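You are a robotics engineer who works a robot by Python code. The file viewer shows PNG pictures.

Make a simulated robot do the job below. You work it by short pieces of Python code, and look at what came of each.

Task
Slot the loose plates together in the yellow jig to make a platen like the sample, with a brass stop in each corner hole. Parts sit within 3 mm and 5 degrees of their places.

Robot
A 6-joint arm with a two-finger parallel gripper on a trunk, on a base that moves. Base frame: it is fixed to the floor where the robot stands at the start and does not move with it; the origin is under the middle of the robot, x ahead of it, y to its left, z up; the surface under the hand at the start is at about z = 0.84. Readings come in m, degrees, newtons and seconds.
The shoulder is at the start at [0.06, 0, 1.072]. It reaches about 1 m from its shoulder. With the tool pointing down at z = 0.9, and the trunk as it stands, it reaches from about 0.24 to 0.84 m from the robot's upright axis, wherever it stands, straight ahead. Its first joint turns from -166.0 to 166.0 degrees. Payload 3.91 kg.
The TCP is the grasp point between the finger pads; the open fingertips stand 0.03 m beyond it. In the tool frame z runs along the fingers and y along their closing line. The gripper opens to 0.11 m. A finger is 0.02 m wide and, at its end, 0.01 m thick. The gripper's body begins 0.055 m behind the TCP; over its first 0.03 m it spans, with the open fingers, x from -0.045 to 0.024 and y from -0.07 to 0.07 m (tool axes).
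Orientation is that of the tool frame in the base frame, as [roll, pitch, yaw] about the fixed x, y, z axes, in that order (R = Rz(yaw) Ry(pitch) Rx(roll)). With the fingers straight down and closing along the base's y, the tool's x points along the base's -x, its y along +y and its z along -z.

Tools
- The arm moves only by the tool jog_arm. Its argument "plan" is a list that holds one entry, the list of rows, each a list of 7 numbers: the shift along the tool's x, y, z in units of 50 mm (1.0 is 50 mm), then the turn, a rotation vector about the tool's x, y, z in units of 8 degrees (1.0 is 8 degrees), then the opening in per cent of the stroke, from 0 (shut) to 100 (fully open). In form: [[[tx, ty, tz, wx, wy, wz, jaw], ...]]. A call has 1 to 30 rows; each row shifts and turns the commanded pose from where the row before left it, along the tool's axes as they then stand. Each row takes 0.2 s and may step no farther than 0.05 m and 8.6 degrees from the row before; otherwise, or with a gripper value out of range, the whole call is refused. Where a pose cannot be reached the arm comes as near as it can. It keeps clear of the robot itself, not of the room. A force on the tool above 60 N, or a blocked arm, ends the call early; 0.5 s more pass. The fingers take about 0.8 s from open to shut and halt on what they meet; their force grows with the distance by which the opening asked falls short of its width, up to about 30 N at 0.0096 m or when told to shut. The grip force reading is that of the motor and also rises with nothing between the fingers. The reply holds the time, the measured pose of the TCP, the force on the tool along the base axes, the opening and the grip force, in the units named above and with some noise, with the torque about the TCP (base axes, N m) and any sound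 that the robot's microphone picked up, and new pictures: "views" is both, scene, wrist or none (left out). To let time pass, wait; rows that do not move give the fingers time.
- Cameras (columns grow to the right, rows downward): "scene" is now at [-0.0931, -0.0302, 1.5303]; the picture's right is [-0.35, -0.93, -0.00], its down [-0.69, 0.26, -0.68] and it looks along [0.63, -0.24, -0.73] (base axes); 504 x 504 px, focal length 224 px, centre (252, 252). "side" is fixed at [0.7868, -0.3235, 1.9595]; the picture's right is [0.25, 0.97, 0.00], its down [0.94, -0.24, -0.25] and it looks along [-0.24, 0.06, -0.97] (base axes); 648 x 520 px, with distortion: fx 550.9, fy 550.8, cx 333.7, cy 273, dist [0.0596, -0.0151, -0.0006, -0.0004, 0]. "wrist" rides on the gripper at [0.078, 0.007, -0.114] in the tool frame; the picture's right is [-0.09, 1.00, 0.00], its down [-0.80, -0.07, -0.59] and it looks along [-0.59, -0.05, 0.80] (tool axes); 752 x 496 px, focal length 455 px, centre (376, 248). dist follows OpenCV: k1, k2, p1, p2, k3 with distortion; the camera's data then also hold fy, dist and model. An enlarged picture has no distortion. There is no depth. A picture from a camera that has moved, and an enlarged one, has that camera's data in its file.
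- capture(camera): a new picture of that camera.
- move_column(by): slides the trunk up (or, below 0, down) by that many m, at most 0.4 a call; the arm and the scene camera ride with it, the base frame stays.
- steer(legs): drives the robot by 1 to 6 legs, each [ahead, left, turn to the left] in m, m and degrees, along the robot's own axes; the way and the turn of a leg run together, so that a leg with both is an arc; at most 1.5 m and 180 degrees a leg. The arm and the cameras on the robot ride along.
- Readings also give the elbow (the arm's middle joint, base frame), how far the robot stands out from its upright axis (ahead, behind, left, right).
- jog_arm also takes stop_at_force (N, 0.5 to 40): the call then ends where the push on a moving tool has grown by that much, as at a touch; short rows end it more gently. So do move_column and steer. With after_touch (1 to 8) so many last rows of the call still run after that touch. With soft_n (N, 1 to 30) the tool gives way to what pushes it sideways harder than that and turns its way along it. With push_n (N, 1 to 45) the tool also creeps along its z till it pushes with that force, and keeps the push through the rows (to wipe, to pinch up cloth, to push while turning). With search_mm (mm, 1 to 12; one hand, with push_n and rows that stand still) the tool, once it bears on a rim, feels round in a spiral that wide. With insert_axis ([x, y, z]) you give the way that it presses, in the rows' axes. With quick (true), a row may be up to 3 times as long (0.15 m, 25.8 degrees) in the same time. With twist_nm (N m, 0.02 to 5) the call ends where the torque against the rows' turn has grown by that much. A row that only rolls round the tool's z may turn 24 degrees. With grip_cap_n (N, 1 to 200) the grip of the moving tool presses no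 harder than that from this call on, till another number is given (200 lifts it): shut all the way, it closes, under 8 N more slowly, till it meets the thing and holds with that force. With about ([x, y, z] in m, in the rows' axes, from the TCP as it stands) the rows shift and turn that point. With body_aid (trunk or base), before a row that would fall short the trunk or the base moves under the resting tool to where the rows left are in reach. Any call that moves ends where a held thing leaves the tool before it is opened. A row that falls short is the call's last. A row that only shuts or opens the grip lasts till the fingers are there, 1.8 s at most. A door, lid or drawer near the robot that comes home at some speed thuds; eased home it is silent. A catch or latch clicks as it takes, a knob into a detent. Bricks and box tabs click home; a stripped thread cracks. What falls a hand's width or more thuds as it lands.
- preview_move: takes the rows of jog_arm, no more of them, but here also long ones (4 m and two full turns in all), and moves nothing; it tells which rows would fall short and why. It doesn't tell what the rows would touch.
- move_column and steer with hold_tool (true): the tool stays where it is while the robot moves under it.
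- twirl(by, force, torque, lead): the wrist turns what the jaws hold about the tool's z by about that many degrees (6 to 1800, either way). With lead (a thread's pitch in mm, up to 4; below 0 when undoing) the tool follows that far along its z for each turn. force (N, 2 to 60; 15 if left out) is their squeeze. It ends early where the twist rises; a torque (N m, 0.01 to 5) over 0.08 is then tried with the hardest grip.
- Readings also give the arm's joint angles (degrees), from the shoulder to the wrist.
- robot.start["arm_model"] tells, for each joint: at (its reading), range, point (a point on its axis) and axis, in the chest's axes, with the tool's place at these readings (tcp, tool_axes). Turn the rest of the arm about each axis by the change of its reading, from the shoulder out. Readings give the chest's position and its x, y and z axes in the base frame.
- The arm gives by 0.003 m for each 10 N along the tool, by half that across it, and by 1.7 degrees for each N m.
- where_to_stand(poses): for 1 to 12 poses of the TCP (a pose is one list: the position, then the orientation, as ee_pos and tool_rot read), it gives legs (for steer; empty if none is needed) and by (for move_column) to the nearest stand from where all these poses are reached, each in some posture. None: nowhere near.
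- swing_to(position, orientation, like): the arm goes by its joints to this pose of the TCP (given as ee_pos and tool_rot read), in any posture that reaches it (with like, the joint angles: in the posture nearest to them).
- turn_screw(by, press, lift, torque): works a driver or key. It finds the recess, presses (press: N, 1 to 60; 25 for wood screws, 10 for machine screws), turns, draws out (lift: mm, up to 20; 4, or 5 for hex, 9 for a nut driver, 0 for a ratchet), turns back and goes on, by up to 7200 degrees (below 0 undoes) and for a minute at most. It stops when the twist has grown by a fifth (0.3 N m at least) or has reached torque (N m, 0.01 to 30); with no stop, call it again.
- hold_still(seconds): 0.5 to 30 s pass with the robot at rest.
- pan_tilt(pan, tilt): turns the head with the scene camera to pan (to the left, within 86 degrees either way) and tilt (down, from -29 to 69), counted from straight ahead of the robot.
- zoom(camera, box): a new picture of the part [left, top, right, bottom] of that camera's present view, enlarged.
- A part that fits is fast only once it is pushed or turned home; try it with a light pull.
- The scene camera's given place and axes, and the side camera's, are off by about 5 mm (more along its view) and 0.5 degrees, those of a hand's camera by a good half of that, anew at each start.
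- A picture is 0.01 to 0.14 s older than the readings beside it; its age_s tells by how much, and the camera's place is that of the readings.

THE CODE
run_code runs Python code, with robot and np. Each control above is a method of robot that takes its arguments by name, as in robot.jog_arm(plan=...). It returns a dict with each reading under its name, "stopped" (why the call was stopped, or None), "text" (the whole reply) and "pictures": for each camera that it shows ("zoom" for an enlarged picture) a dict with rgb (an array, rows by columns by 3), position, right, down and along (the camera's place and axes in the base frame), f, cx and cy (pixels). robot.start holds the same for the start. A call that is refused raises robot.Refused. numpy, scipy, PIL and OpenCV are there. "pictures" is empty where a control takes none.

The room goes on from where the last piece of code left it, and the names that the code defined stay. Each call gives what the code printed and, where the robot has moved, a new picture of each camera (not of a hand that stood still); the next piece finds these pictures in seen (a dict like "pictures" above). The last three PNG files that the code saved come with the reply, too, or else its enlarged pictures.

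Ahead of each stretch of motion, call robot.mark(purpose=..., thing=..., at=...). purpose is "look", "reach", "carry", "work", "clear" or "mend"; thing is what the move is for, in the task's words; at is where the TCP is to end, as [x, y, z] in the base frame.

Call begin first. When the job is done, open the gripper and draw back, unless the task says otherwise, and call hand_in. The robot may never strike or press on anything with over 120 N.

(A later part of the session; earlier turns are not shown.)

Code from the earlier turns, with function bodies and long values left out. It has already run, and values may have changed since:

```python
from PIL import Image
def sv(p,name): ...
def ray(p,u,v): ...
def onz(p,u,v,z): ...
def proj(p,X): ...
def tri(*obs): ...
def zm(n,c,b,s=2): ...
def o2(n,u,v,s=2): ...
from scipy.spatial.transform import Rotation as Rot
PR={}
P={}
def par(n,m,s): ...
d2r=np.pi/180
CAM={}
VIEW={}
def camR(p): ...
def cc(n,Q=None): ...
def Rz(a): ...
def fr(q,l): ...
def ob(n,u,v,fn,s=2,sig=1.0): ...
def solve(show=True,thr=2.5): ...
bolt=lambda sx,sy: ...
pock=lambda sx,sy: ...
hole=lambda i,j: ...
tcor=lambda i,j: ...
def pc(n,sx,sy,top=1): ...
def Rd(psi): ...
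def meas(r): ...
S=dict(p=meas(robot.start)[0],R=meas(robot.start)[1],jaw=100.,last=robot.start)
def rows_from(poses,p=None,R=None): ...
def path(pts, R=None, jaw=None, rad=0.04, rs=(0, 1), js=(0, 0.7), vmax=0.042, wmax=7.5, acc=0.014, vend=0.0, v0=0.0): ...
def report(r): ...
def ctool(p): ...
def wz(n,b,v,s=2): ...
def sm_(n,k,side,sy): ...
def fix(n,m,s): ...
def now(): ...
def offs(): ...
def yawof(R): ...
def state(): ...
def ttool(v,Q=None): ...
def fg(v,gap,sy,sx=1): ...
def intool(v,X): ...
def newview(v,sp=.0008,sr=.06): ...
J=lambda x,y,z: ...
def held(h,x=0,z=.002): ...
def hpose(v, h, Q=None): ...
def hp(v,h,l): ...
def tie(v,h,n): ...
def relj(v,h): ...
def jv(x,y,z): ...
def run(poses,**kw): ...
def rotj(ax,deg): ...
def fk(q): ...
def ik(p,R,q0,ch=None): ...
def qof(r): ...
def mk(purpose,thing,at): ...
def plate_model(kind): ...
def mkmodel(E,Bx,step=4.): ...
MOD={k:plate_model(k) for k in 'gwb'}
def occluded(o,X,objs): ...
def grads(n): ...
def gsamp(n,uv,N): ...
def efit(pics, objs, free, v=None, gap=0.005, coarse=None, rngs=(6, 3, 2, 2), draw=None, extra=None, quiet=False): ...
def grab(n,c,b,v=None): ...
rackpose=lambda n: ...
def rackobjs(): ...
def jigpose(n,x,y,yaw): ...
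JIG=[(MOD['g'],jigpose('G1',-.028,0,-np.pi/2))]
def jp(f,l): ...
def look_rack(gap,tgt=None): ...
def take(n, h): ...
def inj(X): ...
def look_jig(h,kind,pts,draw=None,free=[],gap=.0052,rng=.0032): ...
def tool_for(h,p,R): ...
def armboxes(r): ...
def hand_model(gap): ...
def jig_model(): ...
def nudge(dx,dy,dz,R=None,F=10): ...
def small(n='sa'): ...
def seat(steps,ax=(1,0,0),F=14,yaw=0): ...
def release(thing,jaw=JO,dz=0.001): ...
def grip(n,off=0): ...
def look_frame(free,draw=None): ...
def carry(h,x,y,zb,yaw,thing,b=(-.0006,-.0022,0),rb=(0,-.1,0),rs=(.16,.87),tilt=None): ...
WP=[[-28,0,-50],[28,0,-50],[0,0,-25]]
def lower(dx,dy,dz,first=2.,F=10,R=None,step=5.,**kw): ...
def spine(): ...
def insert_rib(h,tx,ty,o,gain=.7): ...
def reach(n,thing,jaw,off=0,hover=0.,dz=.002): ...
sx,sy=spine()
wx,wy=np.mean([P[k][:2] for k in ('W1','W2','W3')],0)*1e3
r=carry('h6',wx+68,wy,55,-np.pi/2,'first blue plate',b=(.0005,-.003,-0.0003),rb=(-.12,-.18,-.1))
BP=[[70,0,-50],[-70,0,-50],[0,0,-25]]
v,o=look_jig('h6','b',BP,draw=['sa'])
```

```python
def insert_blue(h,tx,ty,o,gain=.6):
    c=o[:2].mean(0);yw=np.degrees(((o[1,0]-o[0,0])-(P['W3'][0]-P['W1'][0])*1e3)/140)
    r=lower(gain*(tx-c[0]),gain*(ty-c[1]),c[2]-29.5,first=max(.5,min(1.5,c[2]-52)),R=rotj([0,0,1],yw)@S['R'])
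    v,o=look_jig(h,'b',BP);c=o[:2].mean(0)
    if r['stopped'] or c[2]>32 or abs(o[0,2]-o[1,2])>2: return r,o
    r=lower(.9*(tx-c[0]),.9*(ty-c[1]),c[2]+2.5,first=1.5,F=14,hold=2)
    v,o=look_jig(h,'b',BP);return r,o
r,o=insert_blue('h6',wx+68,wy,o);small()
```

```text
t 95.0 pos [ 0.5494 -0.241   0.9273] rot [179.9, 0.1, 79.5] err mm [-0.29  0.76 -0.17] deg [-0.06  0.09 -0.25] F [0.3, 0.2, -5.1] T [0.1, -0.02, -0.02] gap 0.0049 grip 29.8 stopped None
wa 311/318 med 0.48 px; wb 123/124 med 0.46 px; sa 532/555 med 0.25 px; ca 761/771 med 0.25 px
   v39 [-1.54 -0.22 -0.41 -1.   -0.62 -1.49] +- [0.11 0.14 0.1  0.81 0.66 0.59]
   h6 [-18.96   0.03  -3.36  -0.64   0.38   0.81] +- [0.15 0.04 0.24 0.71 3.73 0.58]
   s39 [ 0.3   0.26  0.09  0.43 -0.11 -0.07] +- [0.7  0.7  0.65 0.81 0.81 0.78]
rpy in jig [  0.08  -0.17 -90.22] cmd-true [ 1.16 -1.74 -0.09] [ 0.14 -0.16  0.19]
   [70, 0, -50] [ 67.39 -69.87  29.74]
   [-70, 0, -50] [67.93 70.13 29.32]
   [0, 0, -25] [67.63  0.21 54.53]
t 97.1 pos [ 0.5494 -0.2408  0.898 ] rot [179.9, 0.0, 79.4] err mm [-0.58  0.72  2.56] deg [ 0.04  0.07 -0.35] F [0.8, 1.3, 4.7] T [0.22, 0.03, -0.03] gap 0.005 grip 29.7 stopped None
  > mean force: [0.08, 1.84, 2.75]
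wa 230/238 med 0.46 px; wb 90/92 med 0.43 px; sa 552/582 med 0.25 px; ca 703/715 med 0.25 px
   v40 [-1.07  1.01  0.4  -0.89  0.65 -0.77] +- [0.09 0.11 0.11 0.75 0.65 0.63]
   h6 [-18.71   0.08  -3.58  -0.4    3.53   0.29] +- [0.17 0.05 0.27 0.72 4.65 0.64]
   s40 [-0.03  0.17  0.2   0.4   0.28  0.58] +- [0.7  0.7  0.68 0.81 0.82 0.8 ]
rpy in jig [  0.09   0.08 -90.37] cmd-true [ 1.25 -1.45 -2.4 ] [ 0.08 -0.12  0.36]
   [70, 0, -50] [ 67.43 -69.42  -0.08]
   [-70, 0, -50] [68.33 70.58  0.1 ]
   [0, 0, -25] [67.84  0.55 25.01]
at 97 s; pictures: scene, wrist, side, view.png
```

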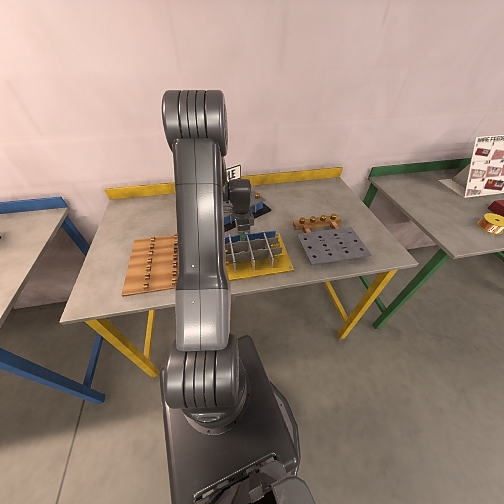

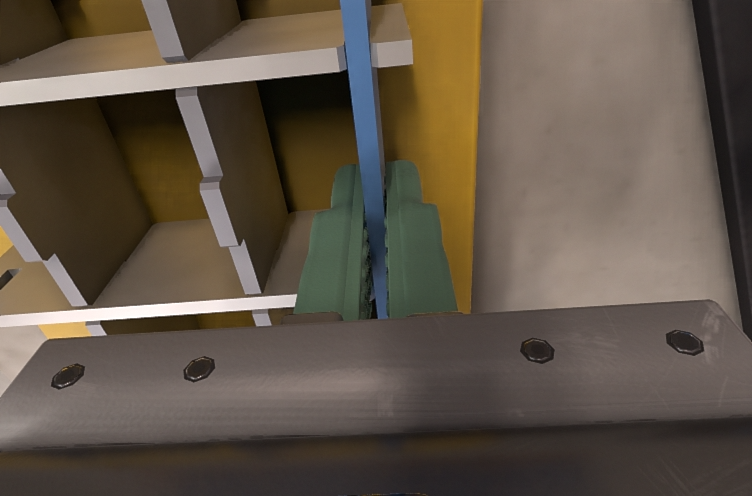

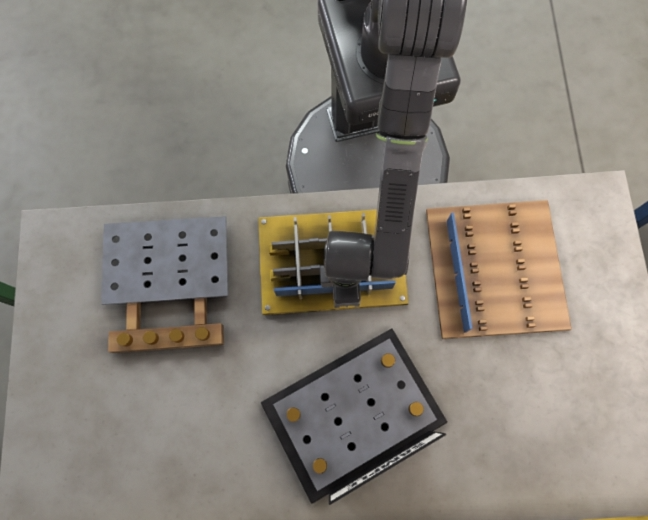

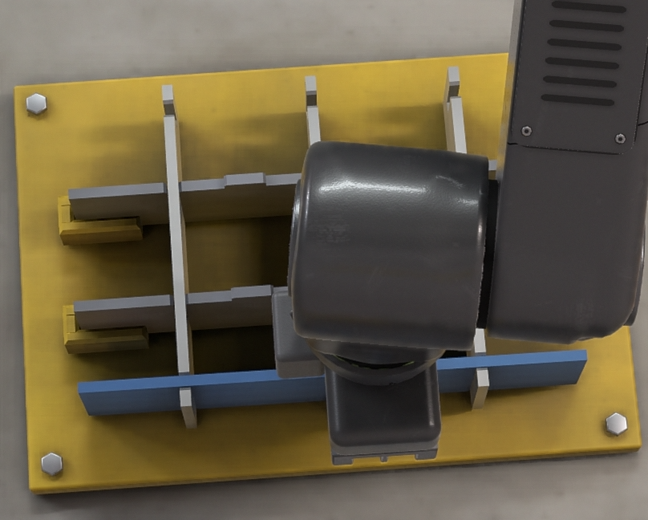

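```python
release('first blue plate',20/1.1,.002)
JIG.append((MOD['b'],jigpose('B1',.068,0,-np.pi/2)))
r=reach('b1','second blue plate',20/1.1,off=-.0175,dz=-.002)
r=grip('b1',-.0175);v=take('b1','h7')
look_frame(['G1','G2','W1','W2','W3','B1'])
assert .004<r['finger_gap']<.006
wx,wy=np.mean([P[k][:2] for k in ('W1','W2','W3')],0)*1e3;print(wx,wy)
r=carry('h7',wx-68,wy,55,-np.pi/2,'second blue plate',b=(.0008,-.002,0),rb=(.1,-.16,.1))
fix('h7',P['h7'],[.0005,.0001,.0005,.05*d2r,1*d2r,.05*d2r])
v,o=look_jig('h7','b',BP,draw=['sa'])
```

```text
t 97.9 pos [ 0.5491 -0.24    0.897 ] rot [179.9, 0.0, 79.4] err mm [-0.88  1.52 -0.44] deg [ 0.04  0.07 -0.35] F [-0.4, 0.7, 0.2] T [0.02, 0.04, 0.02] gap 0.0199 grip 0.1 stopped None
t 102.8 pos [ 0.5571 -0.0036  0.8969] rot [179.8, 0.0, 170.7] err mm [-0.63  2.57 -0.4 ] deg [ 0.08  0.02 -0.31] F [0.2, -0.9, 1.1] T [0.0, 0.01, -0.01] gap 0.0199 grip 0.1 stopped None
wa 75/77 med 0.27 px; wb 43/43 med 0.45 px
   v41 [-0.78 -1.08  0.37  0.25  0.22 -0.62] +- [0.12 0.45 0.65 1.03 0.74 0.82]
cmd-true [-0.11 -1.59  1.5 ] [-0.    0.01  0.33]
plate in tool [ 0.5297  1.354  -3.4953]
t 103.7 pos [ 0.5575 -0.0033  0.8972] rot [179.9, -0.2, 170.8] err mm [-0.44  1.53 -0.1 ] deg [ 0.01  0.23 -0.21] F [-1.1, 0.3, -0.1] T [-0.06, -0.03, 0.09] gap 0.0049 grip 30.2 stopped None
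wa 40/42 med 0.29 px; wb 40/40 med 0.21 px; sa 110/112 med 0.18 px
   v42 [-1.41 -0.16 -0.15  0.03 -0.4  -0.2 ] +- [0.21 0.37 0.56 1.02 0.96 0.95]
   h7 [-16.52   0.06  -4.33   0.35  -1.28   0.22] +- [0.34 0.05 0.56 0.72 1.07 0.66]
sa 1307/1355 med 0.26 px; ca 1147/1170 med 0.25 px
   s43 [0.08 0.34 0.14 0.55 0.14 0.05] +- [0.67 0.67 0.48 0.77 0.77 0.54]
   G1 [-0.37 -0.26  0.01 -1.07 -0.01  0.05] +- [0.06 0.07 0.05 2.47 0.34 0.82]
   G2 [-0.38 -0.25 -0.    0.46 -0.    0.16] +- [0.06 0.07 0.05 2.53 0.34 0.82]
   W1 [-0.21  0.59 -0.01  1.82  0.01  0.55] +- [0.12 0.07 0.05 2.75 0.35 0.92]
   W2 [-0.09  0.54  0.    2.23  0.02  1.73] +- [0.11 0.08 0.05 2.89 0.35 0.9 ]
   W3 [ 0.13  0.43  0.   -1.51  0.01  2.75] +- [0.12 0.07 0.05 2.83 0.35 0.92]
   B1 [-0.52  0.02 -0.01  4.8   0.03 -4.11] +- [0.11 0.08 0.05 2.63 0.35 0.9 ]
-0.05788776970306332 0.5203557093677591
t 108.2 pos [ 0.4148 -0.2174  0.9524] rot [-179.9, -0.3, 79.5] err mm [-0.57  2.58  0.26] deg [ 0.14  0.24 -0.35] F [-0.1, -0.8, -4.6] T [0.08, -0.02, 0.01] gap 0.0049 grip 29.7 stopped None
wa 363/375 med 0.28 px; wb 174/176 med 0.26 px; sa 1343/1387 med 0.25 px; ca 375/390 med 0.25 px
   v44 [-1.31  0.53 -0.66 -1.12  0.89  0.56] +- [0.12 0.15 0.11 0.74 0.61 0.55]
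   h7 [-17.1    0.05  -3.15   0.27   3.21   0.67] +- [0.14 0.04 0.22 0.68 2.91 0.6 ]
   s44 [ 0.11 -0.36  0.22 -0.06  0.06  0.31] +- [0.71 0.71 0.77 0.83 0.83 1.  ]
rpy in jig [ -0.08   0.23 -90.09] cmd-true [-0.09 -3.52 -0.54] [ 0.11 -0.25  0.16]
   [70, 0, -50] [-67.66 -68.19  54.09]
   [-70, 0, -50] [-67.45  71.81  54.66]
   [0, 0, -25] [-67.52   1.71  79.37]
at 108 s; pictures: scene, wrist, side, fit_sa.png
```

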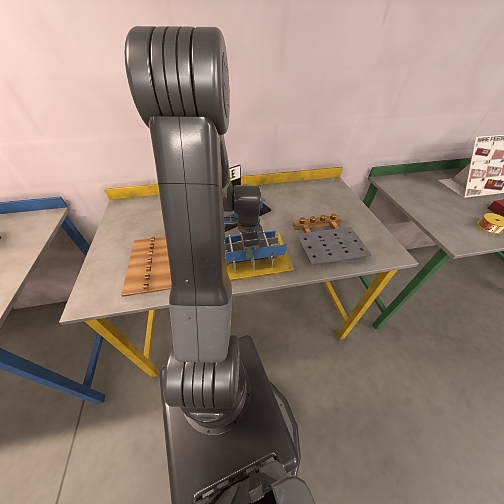

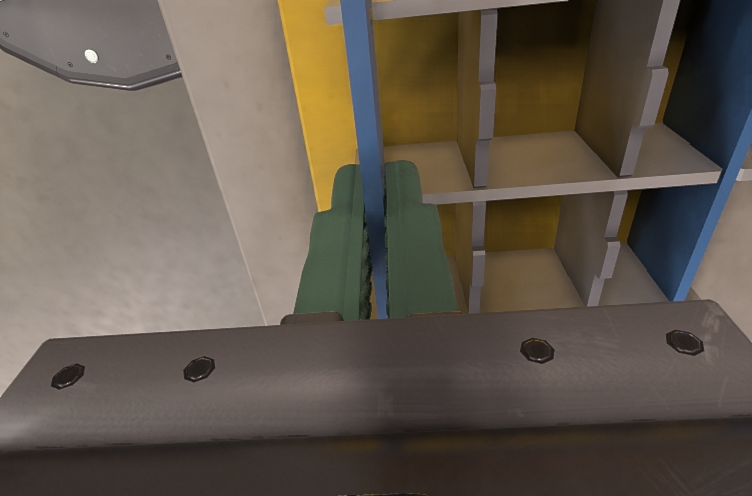

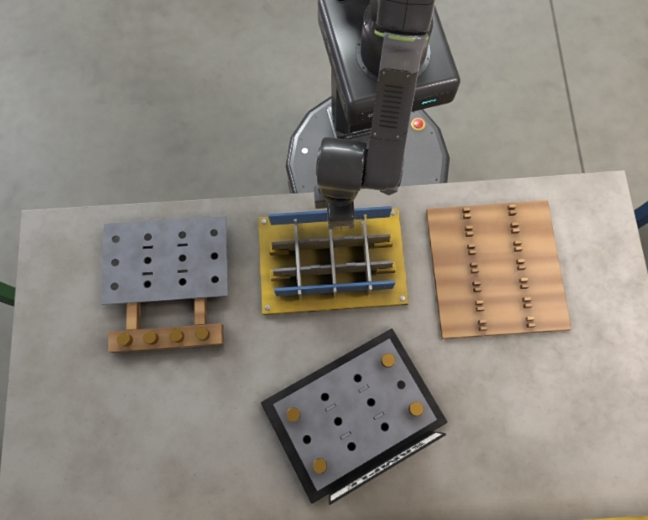

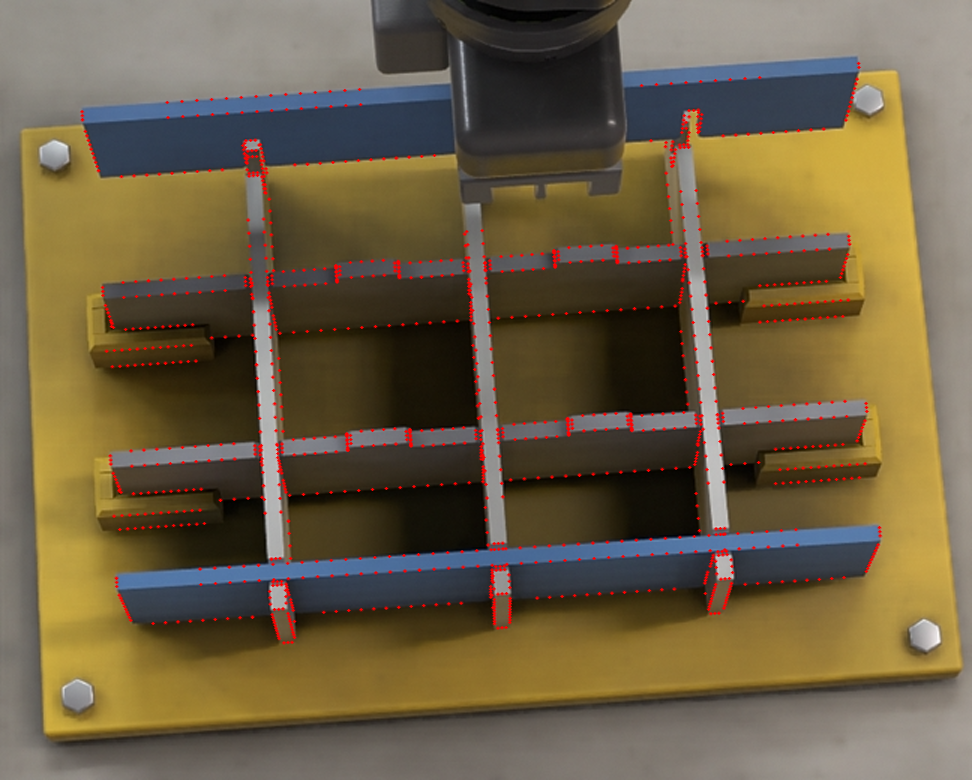

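```python
r,o=insert_blue('h7',wx-68,wy-.1,o,gain=.5)
zm('t1','side',[90,205,240,360],1.5);CAM['t1']='side';zm('t2','scene',[290,200,374,284],2);CAM['t2']='scene'
```

```text
t 109.9 pos [ 0.4133 -0.2186  0.9252] rot [-179.9, -0.1, 79.7] err mm [-1.69  2.02 -2.07] deg [-0.05  0.27 -0.1 ] F [1.0, 0.4, -4.0] T [0.1, -0.02, 0.04] gap 0.0049 grip 30.1 stopped None
wa 256/261 med 0.48 px; wb 147/149 med 0.27 px; sa 1288/1336 med 0.25 px; ca 349/357 med 0.25 px
   v45 [-0.82  0.32  0.22 -1.13  1.05  0.09] +- [0.11 0.13 0.11 0.81 0.63 0.6 ]
   h7 [-17.24   0.05  -3.24   0.48   6.02   0.78] +- [0.14 0.04 0.23 0.67 2.99 0.58]
   s45 [ 0.07 -0.2   0.25  0.13  0.09  0.43] +- [0.72 0.72 0.81 0.84 0.85 1.05]
rpy in jig [ -0.11   0.44 -90.14] cmd-true [ 0.73 -2.61  1.58] [ 0.06 -0.25  0.16]
   [70, 0, -50] [-68.65 -69.89  26.92]
   [-70, 0, -50] [-68.3  70.1  28. ]
   [0, 0, -25] [-68.43  -0.09  52.46]
t 111.8 pos [ 0.4154 -0.2184  0.8982] rot [-180.0, 0.0, 79.7] err mm [-0.01  2.    0.89] deg [-0.17  0.19 -0.1 ] F [2.0, 1.9, 1.8] T [0.05, -0.03, 0.01] gap 0.0047 grip 30.4 stopped None
  > mean force: [1.96, 0.41, 1.45]
wa 200/206 med 0.47 px; wb 110/114 med 0.47 px; sa 1197/1249 med 0.25 px; ca 334/338 med 0.25 px
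   v46 [-0.45 -0.08  0.6  -0.76  0.19  1.15] +- [0.09 0.11 0.09 0.85 0.65 0.64]
   h7 [-16.94   0.04  -3.59   0.43   6.85   1.59] +- [0.15 0.04 0.24 0.7  3.28 0.62]
   s46 [-0.05 -0.31  0.52  0.01  0.19  1.02] +- [0.73 0.74 0.84 0.85 0.85 1.07]
rpy in jig [ -0.03   0.26 -90.17] cmd-true [ 1.16 -2.31 -1.14] [ 0.3  -0.22  0.14]
   [70, 0, -50] [-68.63 -69.83   0.31]
   [-70, 0, -50] [-68.22  70.17   0.95]
   [0, 0, -25] [-68.41   0.06  25.63]
at 112 s; pictures: scene, wrist, side, t1.png, t2.png
```

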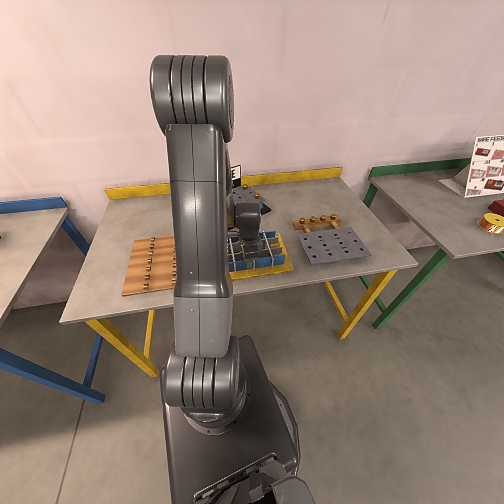

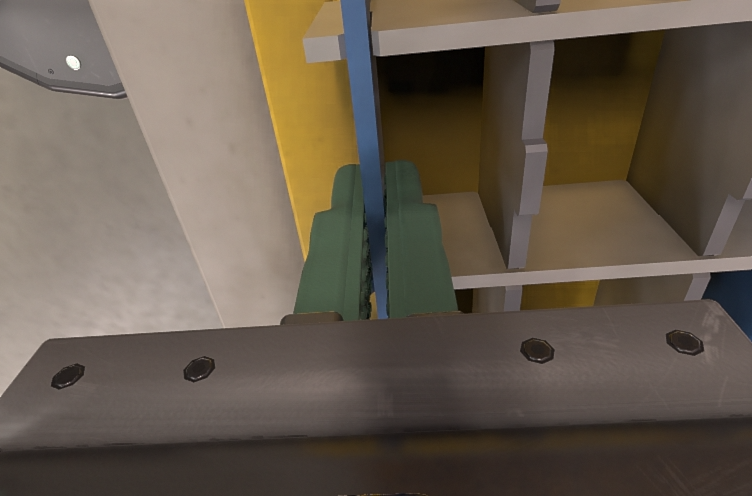

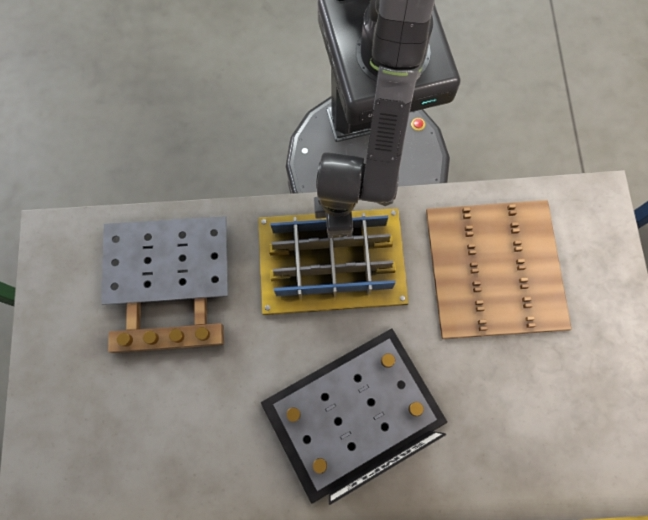

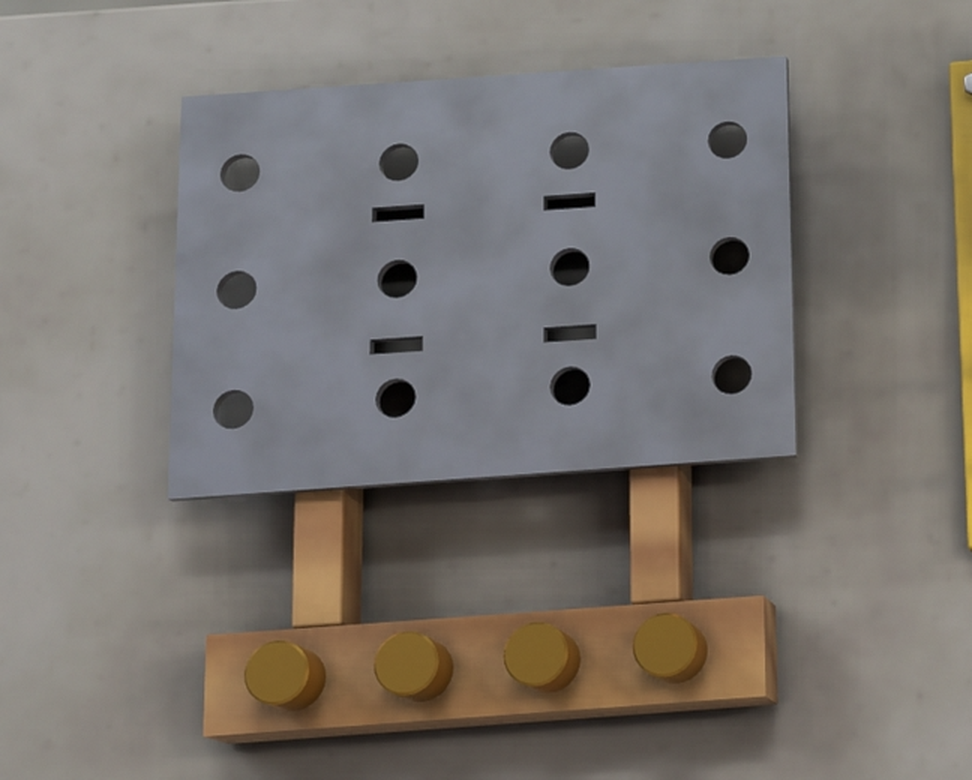

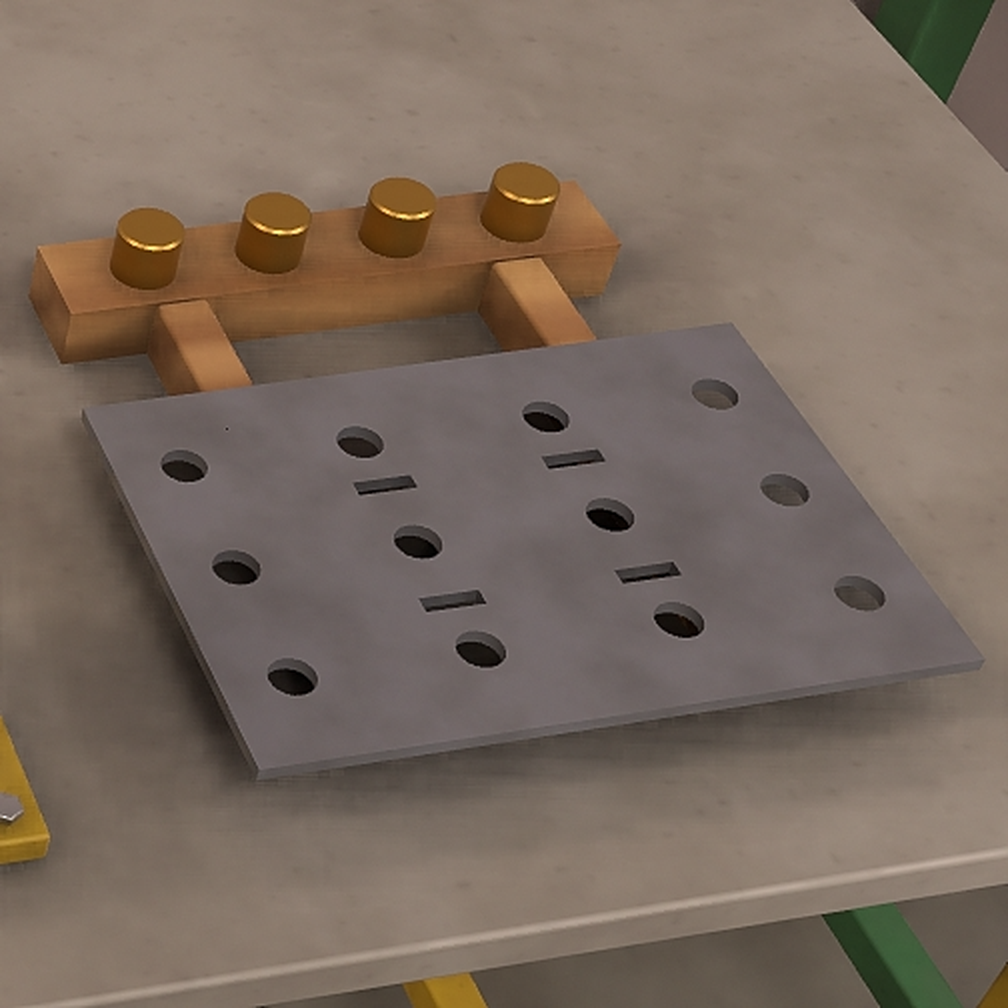

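```python
def top_model(hr=8.,sw=2.9,sl=10.4):
    E=[]
    c=[(-85,-125),(85,-125),(85,125),(-85,125)]
    for a,b in zip(c,c[1:]+c[:1]):
        for z in (0,-5): E.append([(*a,z),(*b,z)])
    m=mkmodel(E,[[(-85,-125,-5),(85,125,0)]]);X=list(m['X']);T=list(m['T'])
    for x in (-50,0,50):
        for y in (-100,-35,35,100):
            for a in np.arange(16)/16*2*np.pi: X.append(np.array([x+hr*np.cos(a),y+hr*np.sin(a),0])*1e-3);T.append([-np.sin(a),np.cos(a),0])
    for x in (-28,28):
        for y in (-35,35):
            for s in (-1,1):
                for t in (-7,-3.5,0,3.5,7): X.append(np.array([x+s*sw,y+t,0])*1e-3);T.append([0,1,0])
                for t in (-1,1): X.append(np.array([x+t,y+s*sl,0])*1e-3);T.append([1,0,0])
    m['X']=np.array(X);m['T']=np.array(T,float);return m
MOD['t']=top_model()
toppose=lambda Q:(fr(Q['top'],[0,0,Q['topz'][0]]),Rz(Q['top'][2]))
VIEW['t2']='s47';newview('s47',.001,.08)
efit(['t1','t2','tw','top'],[(MOD['t'],toppose)],['top','topz','s47'],rngs=(3,2,2))
print('top in jig',inj(toppose(P)[0]),(P['top'][2]-P['jig'][2])/d2r)
TZ=P['jz'][0]-.062
def at(n,u,v,z,s=2): return inj(onz(cc(n),(u+.5)/s-.5,(v+.5)/s-.5,z))
print('table edge side',at('t1',5,16,TZ,1.5),at('t1',200,3,TZ,1.5),at('d3',10,35,TZ),at('d3',400,9,TZ))
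print('table edge scene',at('t2',1000,851,TZ),at('t2',50,1000,TZ),at('e4',1000,866,TZ),'wrist',at('d1',92,2,TZ),at('d1',397,768,TZ))
print('rails',[at('t1',u,v,TZ+.025,1.5) for u,v in [(295,493),(345,490),(292,626),(630,470),(678,467)]])
for a,b in [((277,673),(151,228)),((407,663),(277,212)),((536,654),(401,198)),((666,645),(526,182))][:0]: pass
ST=[]
for a,b in zip([(666,645),(536,654),(407,663),(277,673)],[(151,228),(277,212),(401,198),(526,182)]):
    X,e=tri((cc('t1'),(a[0]+.5)/1.5-.5,(a[1]+.5)/1.5-.5),(cc('t2'),(b[0]+.5)/2-.5,(b[1]+.5)/2-.5));ST.append(X);print('stop',inj(X),e)
print('head dia',at('t1',245,673,ST[3][2],1.5)-at('t1',309,673,ST[3][2],1.5))
# gripper body corners from the start pictures
p,R=ttool('v0')
for n,uv,x in [('gs',(301,629),.024),('gs',(304,545),.024),('gs',(211,661),.011),('gd',(341,725),-.024),('gd',(1036,568),-.024)]:
    o_,d=ray(cc(n),(uv[0]+.5)/2-.5,(uv[1]+.5)/2-.5);o_=R.T@(o_-p);d=R.T@d;print(n,np.round((o_+d*(x-o_[0])/d[0])*1e3,1))
Rj=Rz(P['jig'][2])
for nm,RH in [('y up',Rj@np.array([[0,0,1],[1,0,0],[0,1,0.]])),('y down',Rj@np.array([[0,0,1],[-1,0,0],[0,-1,0.]]))]:
    eul=list(Rot.from_matrix(RH).as_euler('xyz',degrees=True))
    poses=[list(map(float,list(J(x,y,z))+eul)) for x,y,z in [(-.15,-.325,TZ+.0275),(-.095,-.325,TZ+.0275),(-.1,-.16,TZ+.12),(-.102,.0,TZ+.069),(-.074,0,TZ+.0645),(-.15,0,TZ+.069)]]
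    print(nm,robot.where_to_stand(poses=poses)['text'])
Image.new('RGB',(8,8)).save('view.png')
```

```text
t1 445/467 med 0.26 px; t2 465/467 med 0.25 px; tw 362/394 med 0.25 px; top 445/467 med 0.25 px
   top [ 398.21 -578.03 -179.15] +- [0.04 0.05 0.49]
   topz [869.51] +- [0.09]
   s47 [ 0.56  0.11  0.46  0.26 -0.3   0.16] +- [0.66 0.69 0.66 0.76 0.75 0.72]
top in jig [ -20.0581 -340.1544   18.0615] 0.0006970267699526882
table edge side [-158.9246 -554.0935  -12.    ] [-158.9113 -470.8902  -12.    ] [-158.4909 -164.2471  -12.    ] [-158.4724  -52.8664  -12.    ]
table edge scene [-158.9415 -451.1773  -12.    ] [-156.8448 -134.0644  -12.    ] [-158.2005 -168.8732  -12.    ] wrist [-158.3753   57.5433  -12.    ] [-157.8837 -162.5333  -12.    ]
rails [array([  65.2872, -416.397 ,   13.    ]), array([  65.4981, -396.4414,   13.    ]), array([ 119.0958, -416.3917,   13.    ]), array([  65.5103, -282.4551,   13.    ]), array([  65.6639, -263.2147,   13.    ])]
stop [ 140.3404 -264.9754   31.7987] [0.00039031908554308404, 0.00039031908554312085]
stop [ 140.3529 -314.9569   32.0399] [8.955486848776475e-05, 8.955486848770084e-05]
stop [ 140.2408 -364.7987   31.5339] [8.937992991518785e-05, 8.937992991497125e-05]
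stop [ 140.4355 -415.2015   31.6461] [0.00018089268912757205, 0.00018089268912761572]
head dia [ -1.7856 -24.7186   0.    ]
gs [ 24.   55.4 -56.7]
gs [ 24.   57.  -77.2]
gs [ 11.   69.3 -43.7]
gd [-24.  -55.6 -57.9]
gd [-24.   54.1 -57.7]
y up legs: []
by: 0.0
y down legs: []
by: 0.0
at 112 s; pictures: scene, wrist, side, view.png
```

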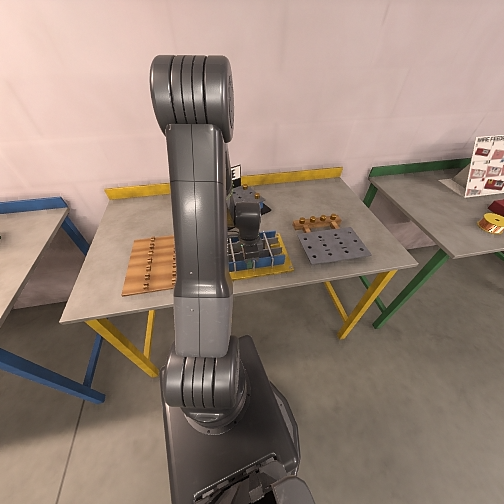

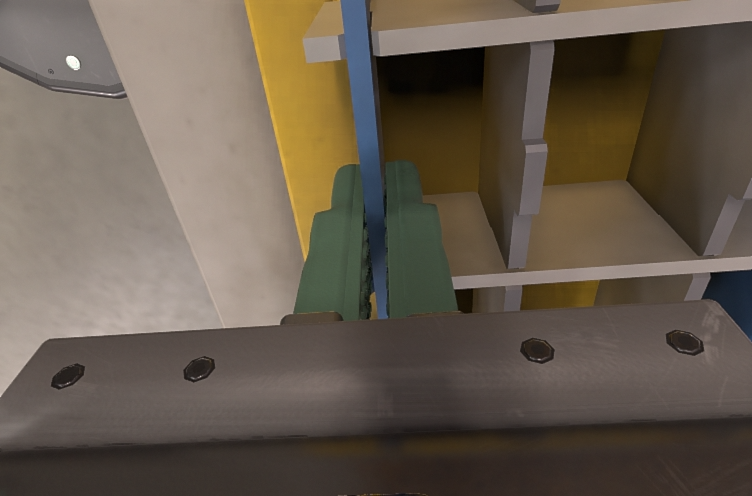

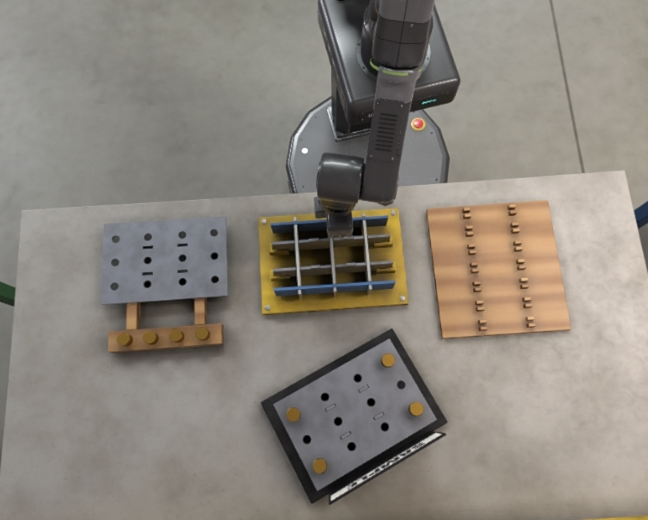

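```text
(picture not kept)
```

```python
RH=Rj@np.array([[0,0,1],[1,0,0],[0,1,0.]])
YG=-.3402+.0145
Ssave=dict(S)
S['jaw']=16/1.1
ps1=path([S['p']+[0,0,.085],J(-.17,-.27,.975),J(-.175,YG,TZ+.034),J(-.148,YG,TZ+.0305)],RH,rad=[.04,.06,.02],rs=(.1,.8),acc=.012)
def chk(ps,q):
    for i,(p,R,j) in enumerate(ps):
        q2=ik(p,R,q);print(i,np.round(inj(p)),np.round(q2,0),'dq',np.round(np.abs(q2-q).max(),1));q=q2
    return q
q=chk(ps1,qof(S['last']))
print(robot.preview_move(plan=[rows_from(ps1)])['text'])
more=[(J(x,y,TZ+z),RH,0) for x,y,z in [(-.108,YG,.0275),(-.125,YG,.0275),(-.11,YG,.1),(-.105,-.16,.1),(-.102,.0145,.1),(-.102,.0145,.069),(-.132,.0145,.069),(-.103,.0145,.0645),(-.135,.0145,.0645),(-.135,.0145,.12)]]
q=chk(more,q)
print(robot.preview_move(plan=[rows_from(ps1[::2]+more)])['text'])
S.update(Ssave)
```

```text
0 [-67.  15.  51.] [ 23.  41. 103.   0.  36.  77.] dq 0.9
1 [-67.  15.  68.] [ 23.  39. 103.   0.  38.  77.] dq 2.5
2 [-67.  15.  95.] [ 23.  35. 102.   0.  42.  77.] dq 4.2
3 [-73.  -1. 126.] [ 26.  31. 102.   2.  44.  73.] dq 4.4
4 [-82. -28. 130.] [ 31.  29. 105.   6.  37.  64.] dq 8.8
5 [-90. -49. 129.] [ 36.  28. 106.  15.  31.  52.] dq 12.2
6 [-98. -70. 129.] [ 42.  28. 106.  28.  28.  35.] dq 17.6
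7 [-105.  -91.  128.] [ 50.  29. 105.  45.  28.  13.] dq 21.4
8 [-113. -112.  128.] [ 58.  30. 105.  61.  32.  -7.] dq 20.7
9 [-120. -133.  127.] [ 65.  33. 104.  73.  38. -24.] dq 16.6
10 [-128. -154.  127.] [ 72.  36. 103.  82.  45. -36.] dq 12.0
11 [-136. -175.  126.] [ 77.  40. 101.  87.  53. -44.] dq 8.4
12 [-143. -196.  125.] [ 82.  45.  99.  91.  61. -50.] dq 7.9
13 [-151. -217.  125.] [ 85.  49.  96.  93.  69. -54.] dq 7.8
14 [-158. -238.  122.] [ 88.  54.  93.  96.  77. -57.] dq 7.6
15 [-166. -266.  109.] [ 90.  60.  88.  97.  83. -58.] dq 6.7
16 [-172. -293.   81.] [ 92.  65.  82.  97.  85. -57.] dq 5.9
17 [-174. -312.   48.] [ 92.  70.  77.  97.  86. -57.] dq 5.0
18 [-169. -324.   25.] [ 92.  74.  73.  97.  85. -57.] dq 3.8
19 [-153. -326.   19.] [ 90.  75.  72.  98.  84. -57.] dq 1.5
20 [-148. -326.   19.] [ 90.  75.  72.  99.  84. -57.] dq 0.6
every row is in reach
0 [-108. -326.   16.] [ 86.  76.  70. 102.  82. -56.] dq 4.0
1 [-125. -326.   16.] [ 87.  75.  71. 101.  83. -57.] dq 1.7
2 [-110. -326.   88.] [ 86.  66.  74. 101.  81. -52.] dq 9.0
3 [-105. -160.   88.] [ 80.  62. 100. 110.  84. -74.] dq 26.0
4 [-102.   14.   88.] [ 66.  69. 122. 124.  96. -99.] dq 25.7
5 [-102.   14.   57.] [  66.   75.  119.  123.   98. -102.] dq 6.0
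6 [-132.   14.   57.] [  72.   77.  121.  118.   99. -106.] dq 6.0
7 [-103.   15.   53.] [  66.   76.  119.  123.   98. -102.] dq 5.7
8 [-135.   15.   53.] [  72.   78.  121.  117.   99. -107.] dq 6.4
9 [-135.   15.  108.] [  72.   67.  126.  117.   96. -101.] dq 11.3
would fall short: row 18, 19, 20, 21 (row 18: the arm would meet the robot's body; short by 0.027 m and 0.0 degrees; another posture of the arm reaches the last pose; with body_aid the robot looks for a place from which the rows are in reach)
at 112 s; pictures: scene, wrist, side
```

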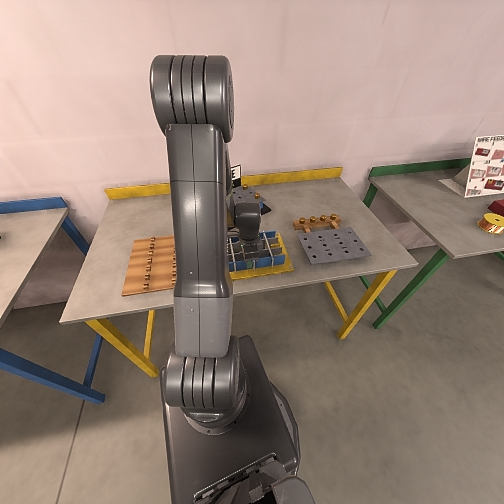

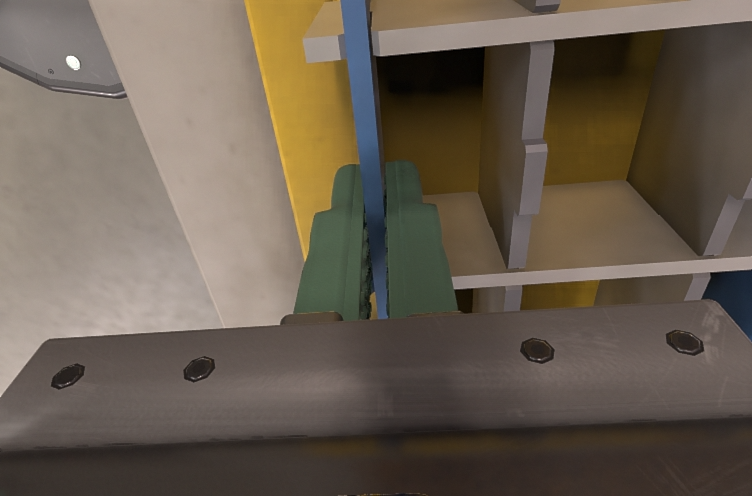

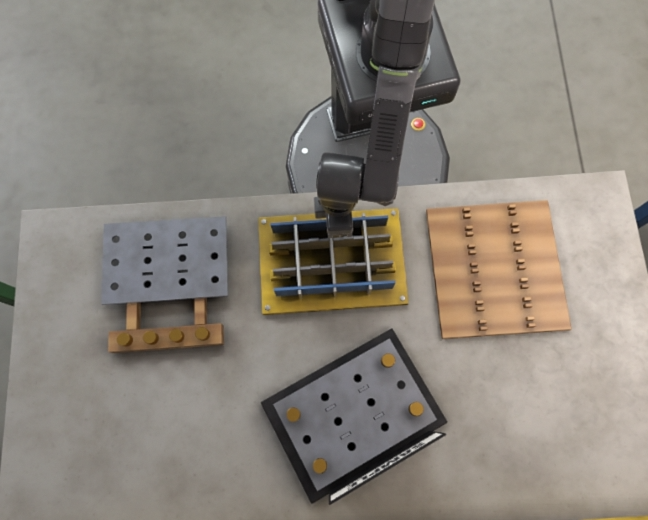

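```python
def test(yo,RHx,sh=(0,0,0)):
    sh=np.array(sh);pre=[(p,R,0) for p,R,j in ps1[::4]]
    if RHx is not RH: pre+=[(pre[-1][0],RH@Rz(np.pi/2),0),(pre[-1][0],RHx,0)]
    more=[(J(x,y,TZ+z)-sh,RHx,0) for x,y,z in [(-.108,-.34+yo,.0275),(-.11,-.34+yo,.1),(-.102,yo,.1),(-.102,yo,.069),(-.132,yo,.069),(-.145,yo,.0645),(-.145,yo,.12)]]
    print(yo,sh,len(pre),robot.preview_move(plan=[rows_from(pre+more)])['text'][:130])
RH2=RH@Rz(np.pi)
test(-.0145,RH);test(.0145,RH2);test(-.0145,RH2)
for sh in [(0,0,.05),(0,0,-.1),(-.04,0,0),(-.08,0,0)]:
    test(-.0145,RH,sh);test(.0145,RH,sh)
```

```text
-0.0145 [0 0 0] 6 every row is in reach
0.0145 [0 0 0] 8 would fall short: row 13, 14, 15 (row 13: the arm would meet the robot's body; short by 0.029 m and 0.0 degrees; another posture o
-0.0145 [0 0 0] 8 every row is in reach
-0.0145 [0.   0.   0.05] 6 every row is in reach
0.0145 [0.   0.   0.05] 6 would fall short: row 10, 11, 12, 13 (row 10: the arm would meet the robot's body; short by 0.023 m and 0.0 degrees; the last pose
-0.0145 [ 0.   0.  -0.1] 6 every row is in reach
0.0145 [ 0.   0.  -0.1] 6 every row is in reach
-0.0145 [-0.04  0.    0.  ] 6 every row is in reach
0.0145 [-0.04  0.    0.  ] 6 would fall short: row 11, 12 (row 11: the arm would meet the robot's body; short by 0.01 m and 0.0 degrees; another posture of the
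-0.0145 [-0.08  0.    0.  ] 6 every row is in reach
0.0145 [-0.08  0.    0.  ] 6 every row is in reach
at 112 s; pictures: scene, wrist, side
```

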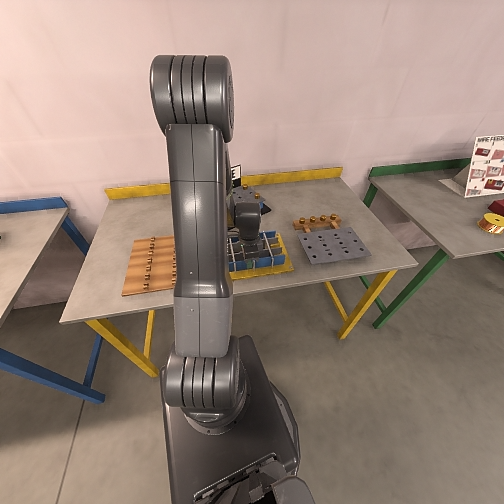

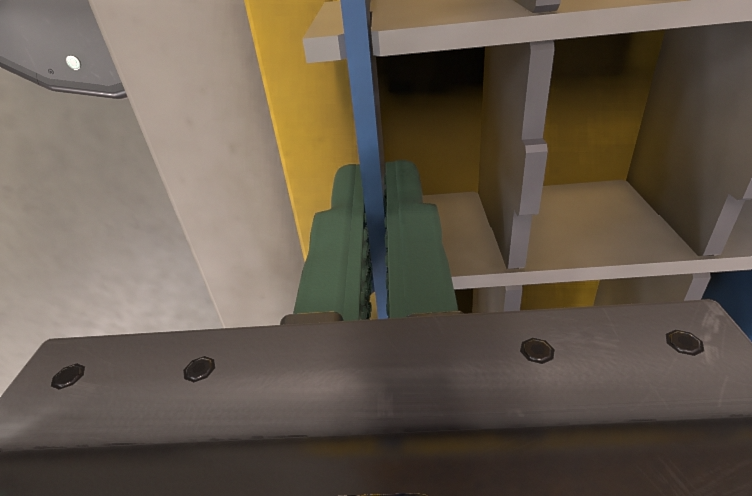

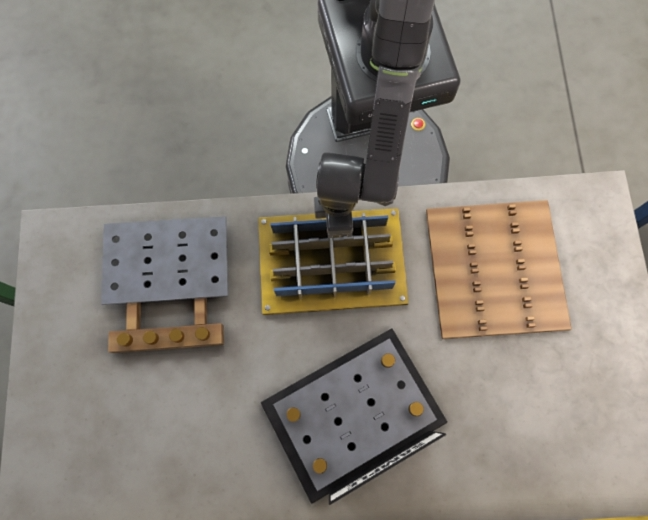

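```python
release('second blue plate',16/1.1,.001)
JIG.append((MOD['b'],jigpose('B2',-.068,0,-np.pi/2)))
YO=-.0148;YG=-.3402+YO;BI=np.array([.0007,-.0022,0])
ps1=path([S['p']+[0,0,.085],J(-.17,-.30,.975),J(-.175,YG,TZ+.036)+BI,J(-.146,YG,TZ+.0315)+BI],RH,rad=[.04,.06,.02],rs=(.16,.82),acc=.012)
q=qof(S['last']);mx=0
for p,R,j in ps1: q2=ik(p,R,q);mx=max(mx,np.abs(q2-q).max());q=q2
print(len(ps1),mx,robot.preview_move(plan=[rows_from(ps1)])['text'])
mk('reach','top plate',J(-.108,YG,TZ+.0275))
r=run(ps1);print(r['joint angles'],r['chest position'])
p,R=now();print(inj(p),np.round(Rj.T@Rot.from_matrix(R@RH.T).as_rotvec()/d2r,2))
for k in ['G1','G2','W1','W2','W3','B1','B2']: PR[k][1][2]=.0005;PR[k][1][4]=.2*d2r
look_frame(['G1','G2','W1','W2','W3','B1','B2'])
wz('u0',[100,0,650,340],'v50',1.25);zm('u1','side',[85,150,245,310],1.5);CAM['u1']='side';zm('u2','scene',[290,215,400,325],1.5);CAM['u2']='scene';VIEW['u2']='s50';newview('s50',.001,.08)
```

```text
t 112.6 pos [ 0.415  -0.218   0.8973] rot [-179.9, -0.1, 79.7] err mm [-0.41  2.4  -1.01] deg [-0.05  0.27 -0.1 ] F [-0.1, -0.1, -1.1] T [-0.01, -0.01, -0.03] gap 0.0159 grip 0.1 stopped None
21 19.607757540053786 every row is in reach
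t 117.9 pos [ 0.2695 -0.5692  0.8704] rot [90.1, -0.2, 79.8] err mm [-2.84  3.19 -0.55] deg [0.21 0.06 0.07] F [-0.3, -0.1, 0.8] T [-0.04, -0.02, -0.01] gap 0.0159 grip 0.0 stopped None
[90.0, 75.7, 0.0, 67.1, 98.1, 83.8, -53.2] [-0.0003, -0.0023, 1.0713]
[-147.4529 -353.7322   17.4247] [0.1  0.1  0.04]
sa 1353/1406 med 0.27 px; ca 1179/1197 med 0.25 px
   s47 [ 0.04 -0.06  0.38  0.09  0.21 -0.19] +- [0.68 0.71 0.47 0.81 0.79 0.65]
   G1 [-0.36 -0.24  0.24  0.35 -0.18 -0.1 ] +- [0.06 0.08 0.15 2.77 1.62 0.84]
   G2 [-0.39 -0.24  0.02  0.36 -0.23  0.08] +- [0.06 0.07 0.15 2.53 1.62 0.83]
   W1 [-0.39  0.5  -0.07  2.21  1.16  2.05] +- [0.14 0.08 0.25 3.63 2.57 1.02]
   W2 [-0.27  0.54  0.01  1.06  0.53  2.28] +- [0.13 0.08 0.24 3.18 2.54 0.97]
   W3 [-0.14  0.45  0.01 -0.52  0.21  0.55] +- [0.13 0.08 0.25 3.01 2.55 0.99]
   B1 [-0.49 -0.47 -0.09 13.65  0.57 -3.38] +- [0.11 0.08 0.17 3.51 2.   1.05]
   B2 [-0.03 -0.73  0.12 -2.1  -0.26 -1.31] +- [0.11 0.08 0.14 2.44 1.61 0.84]
at 118 s; pictures: scene, wrist, side, u0.png, u1.png, u2.png
```

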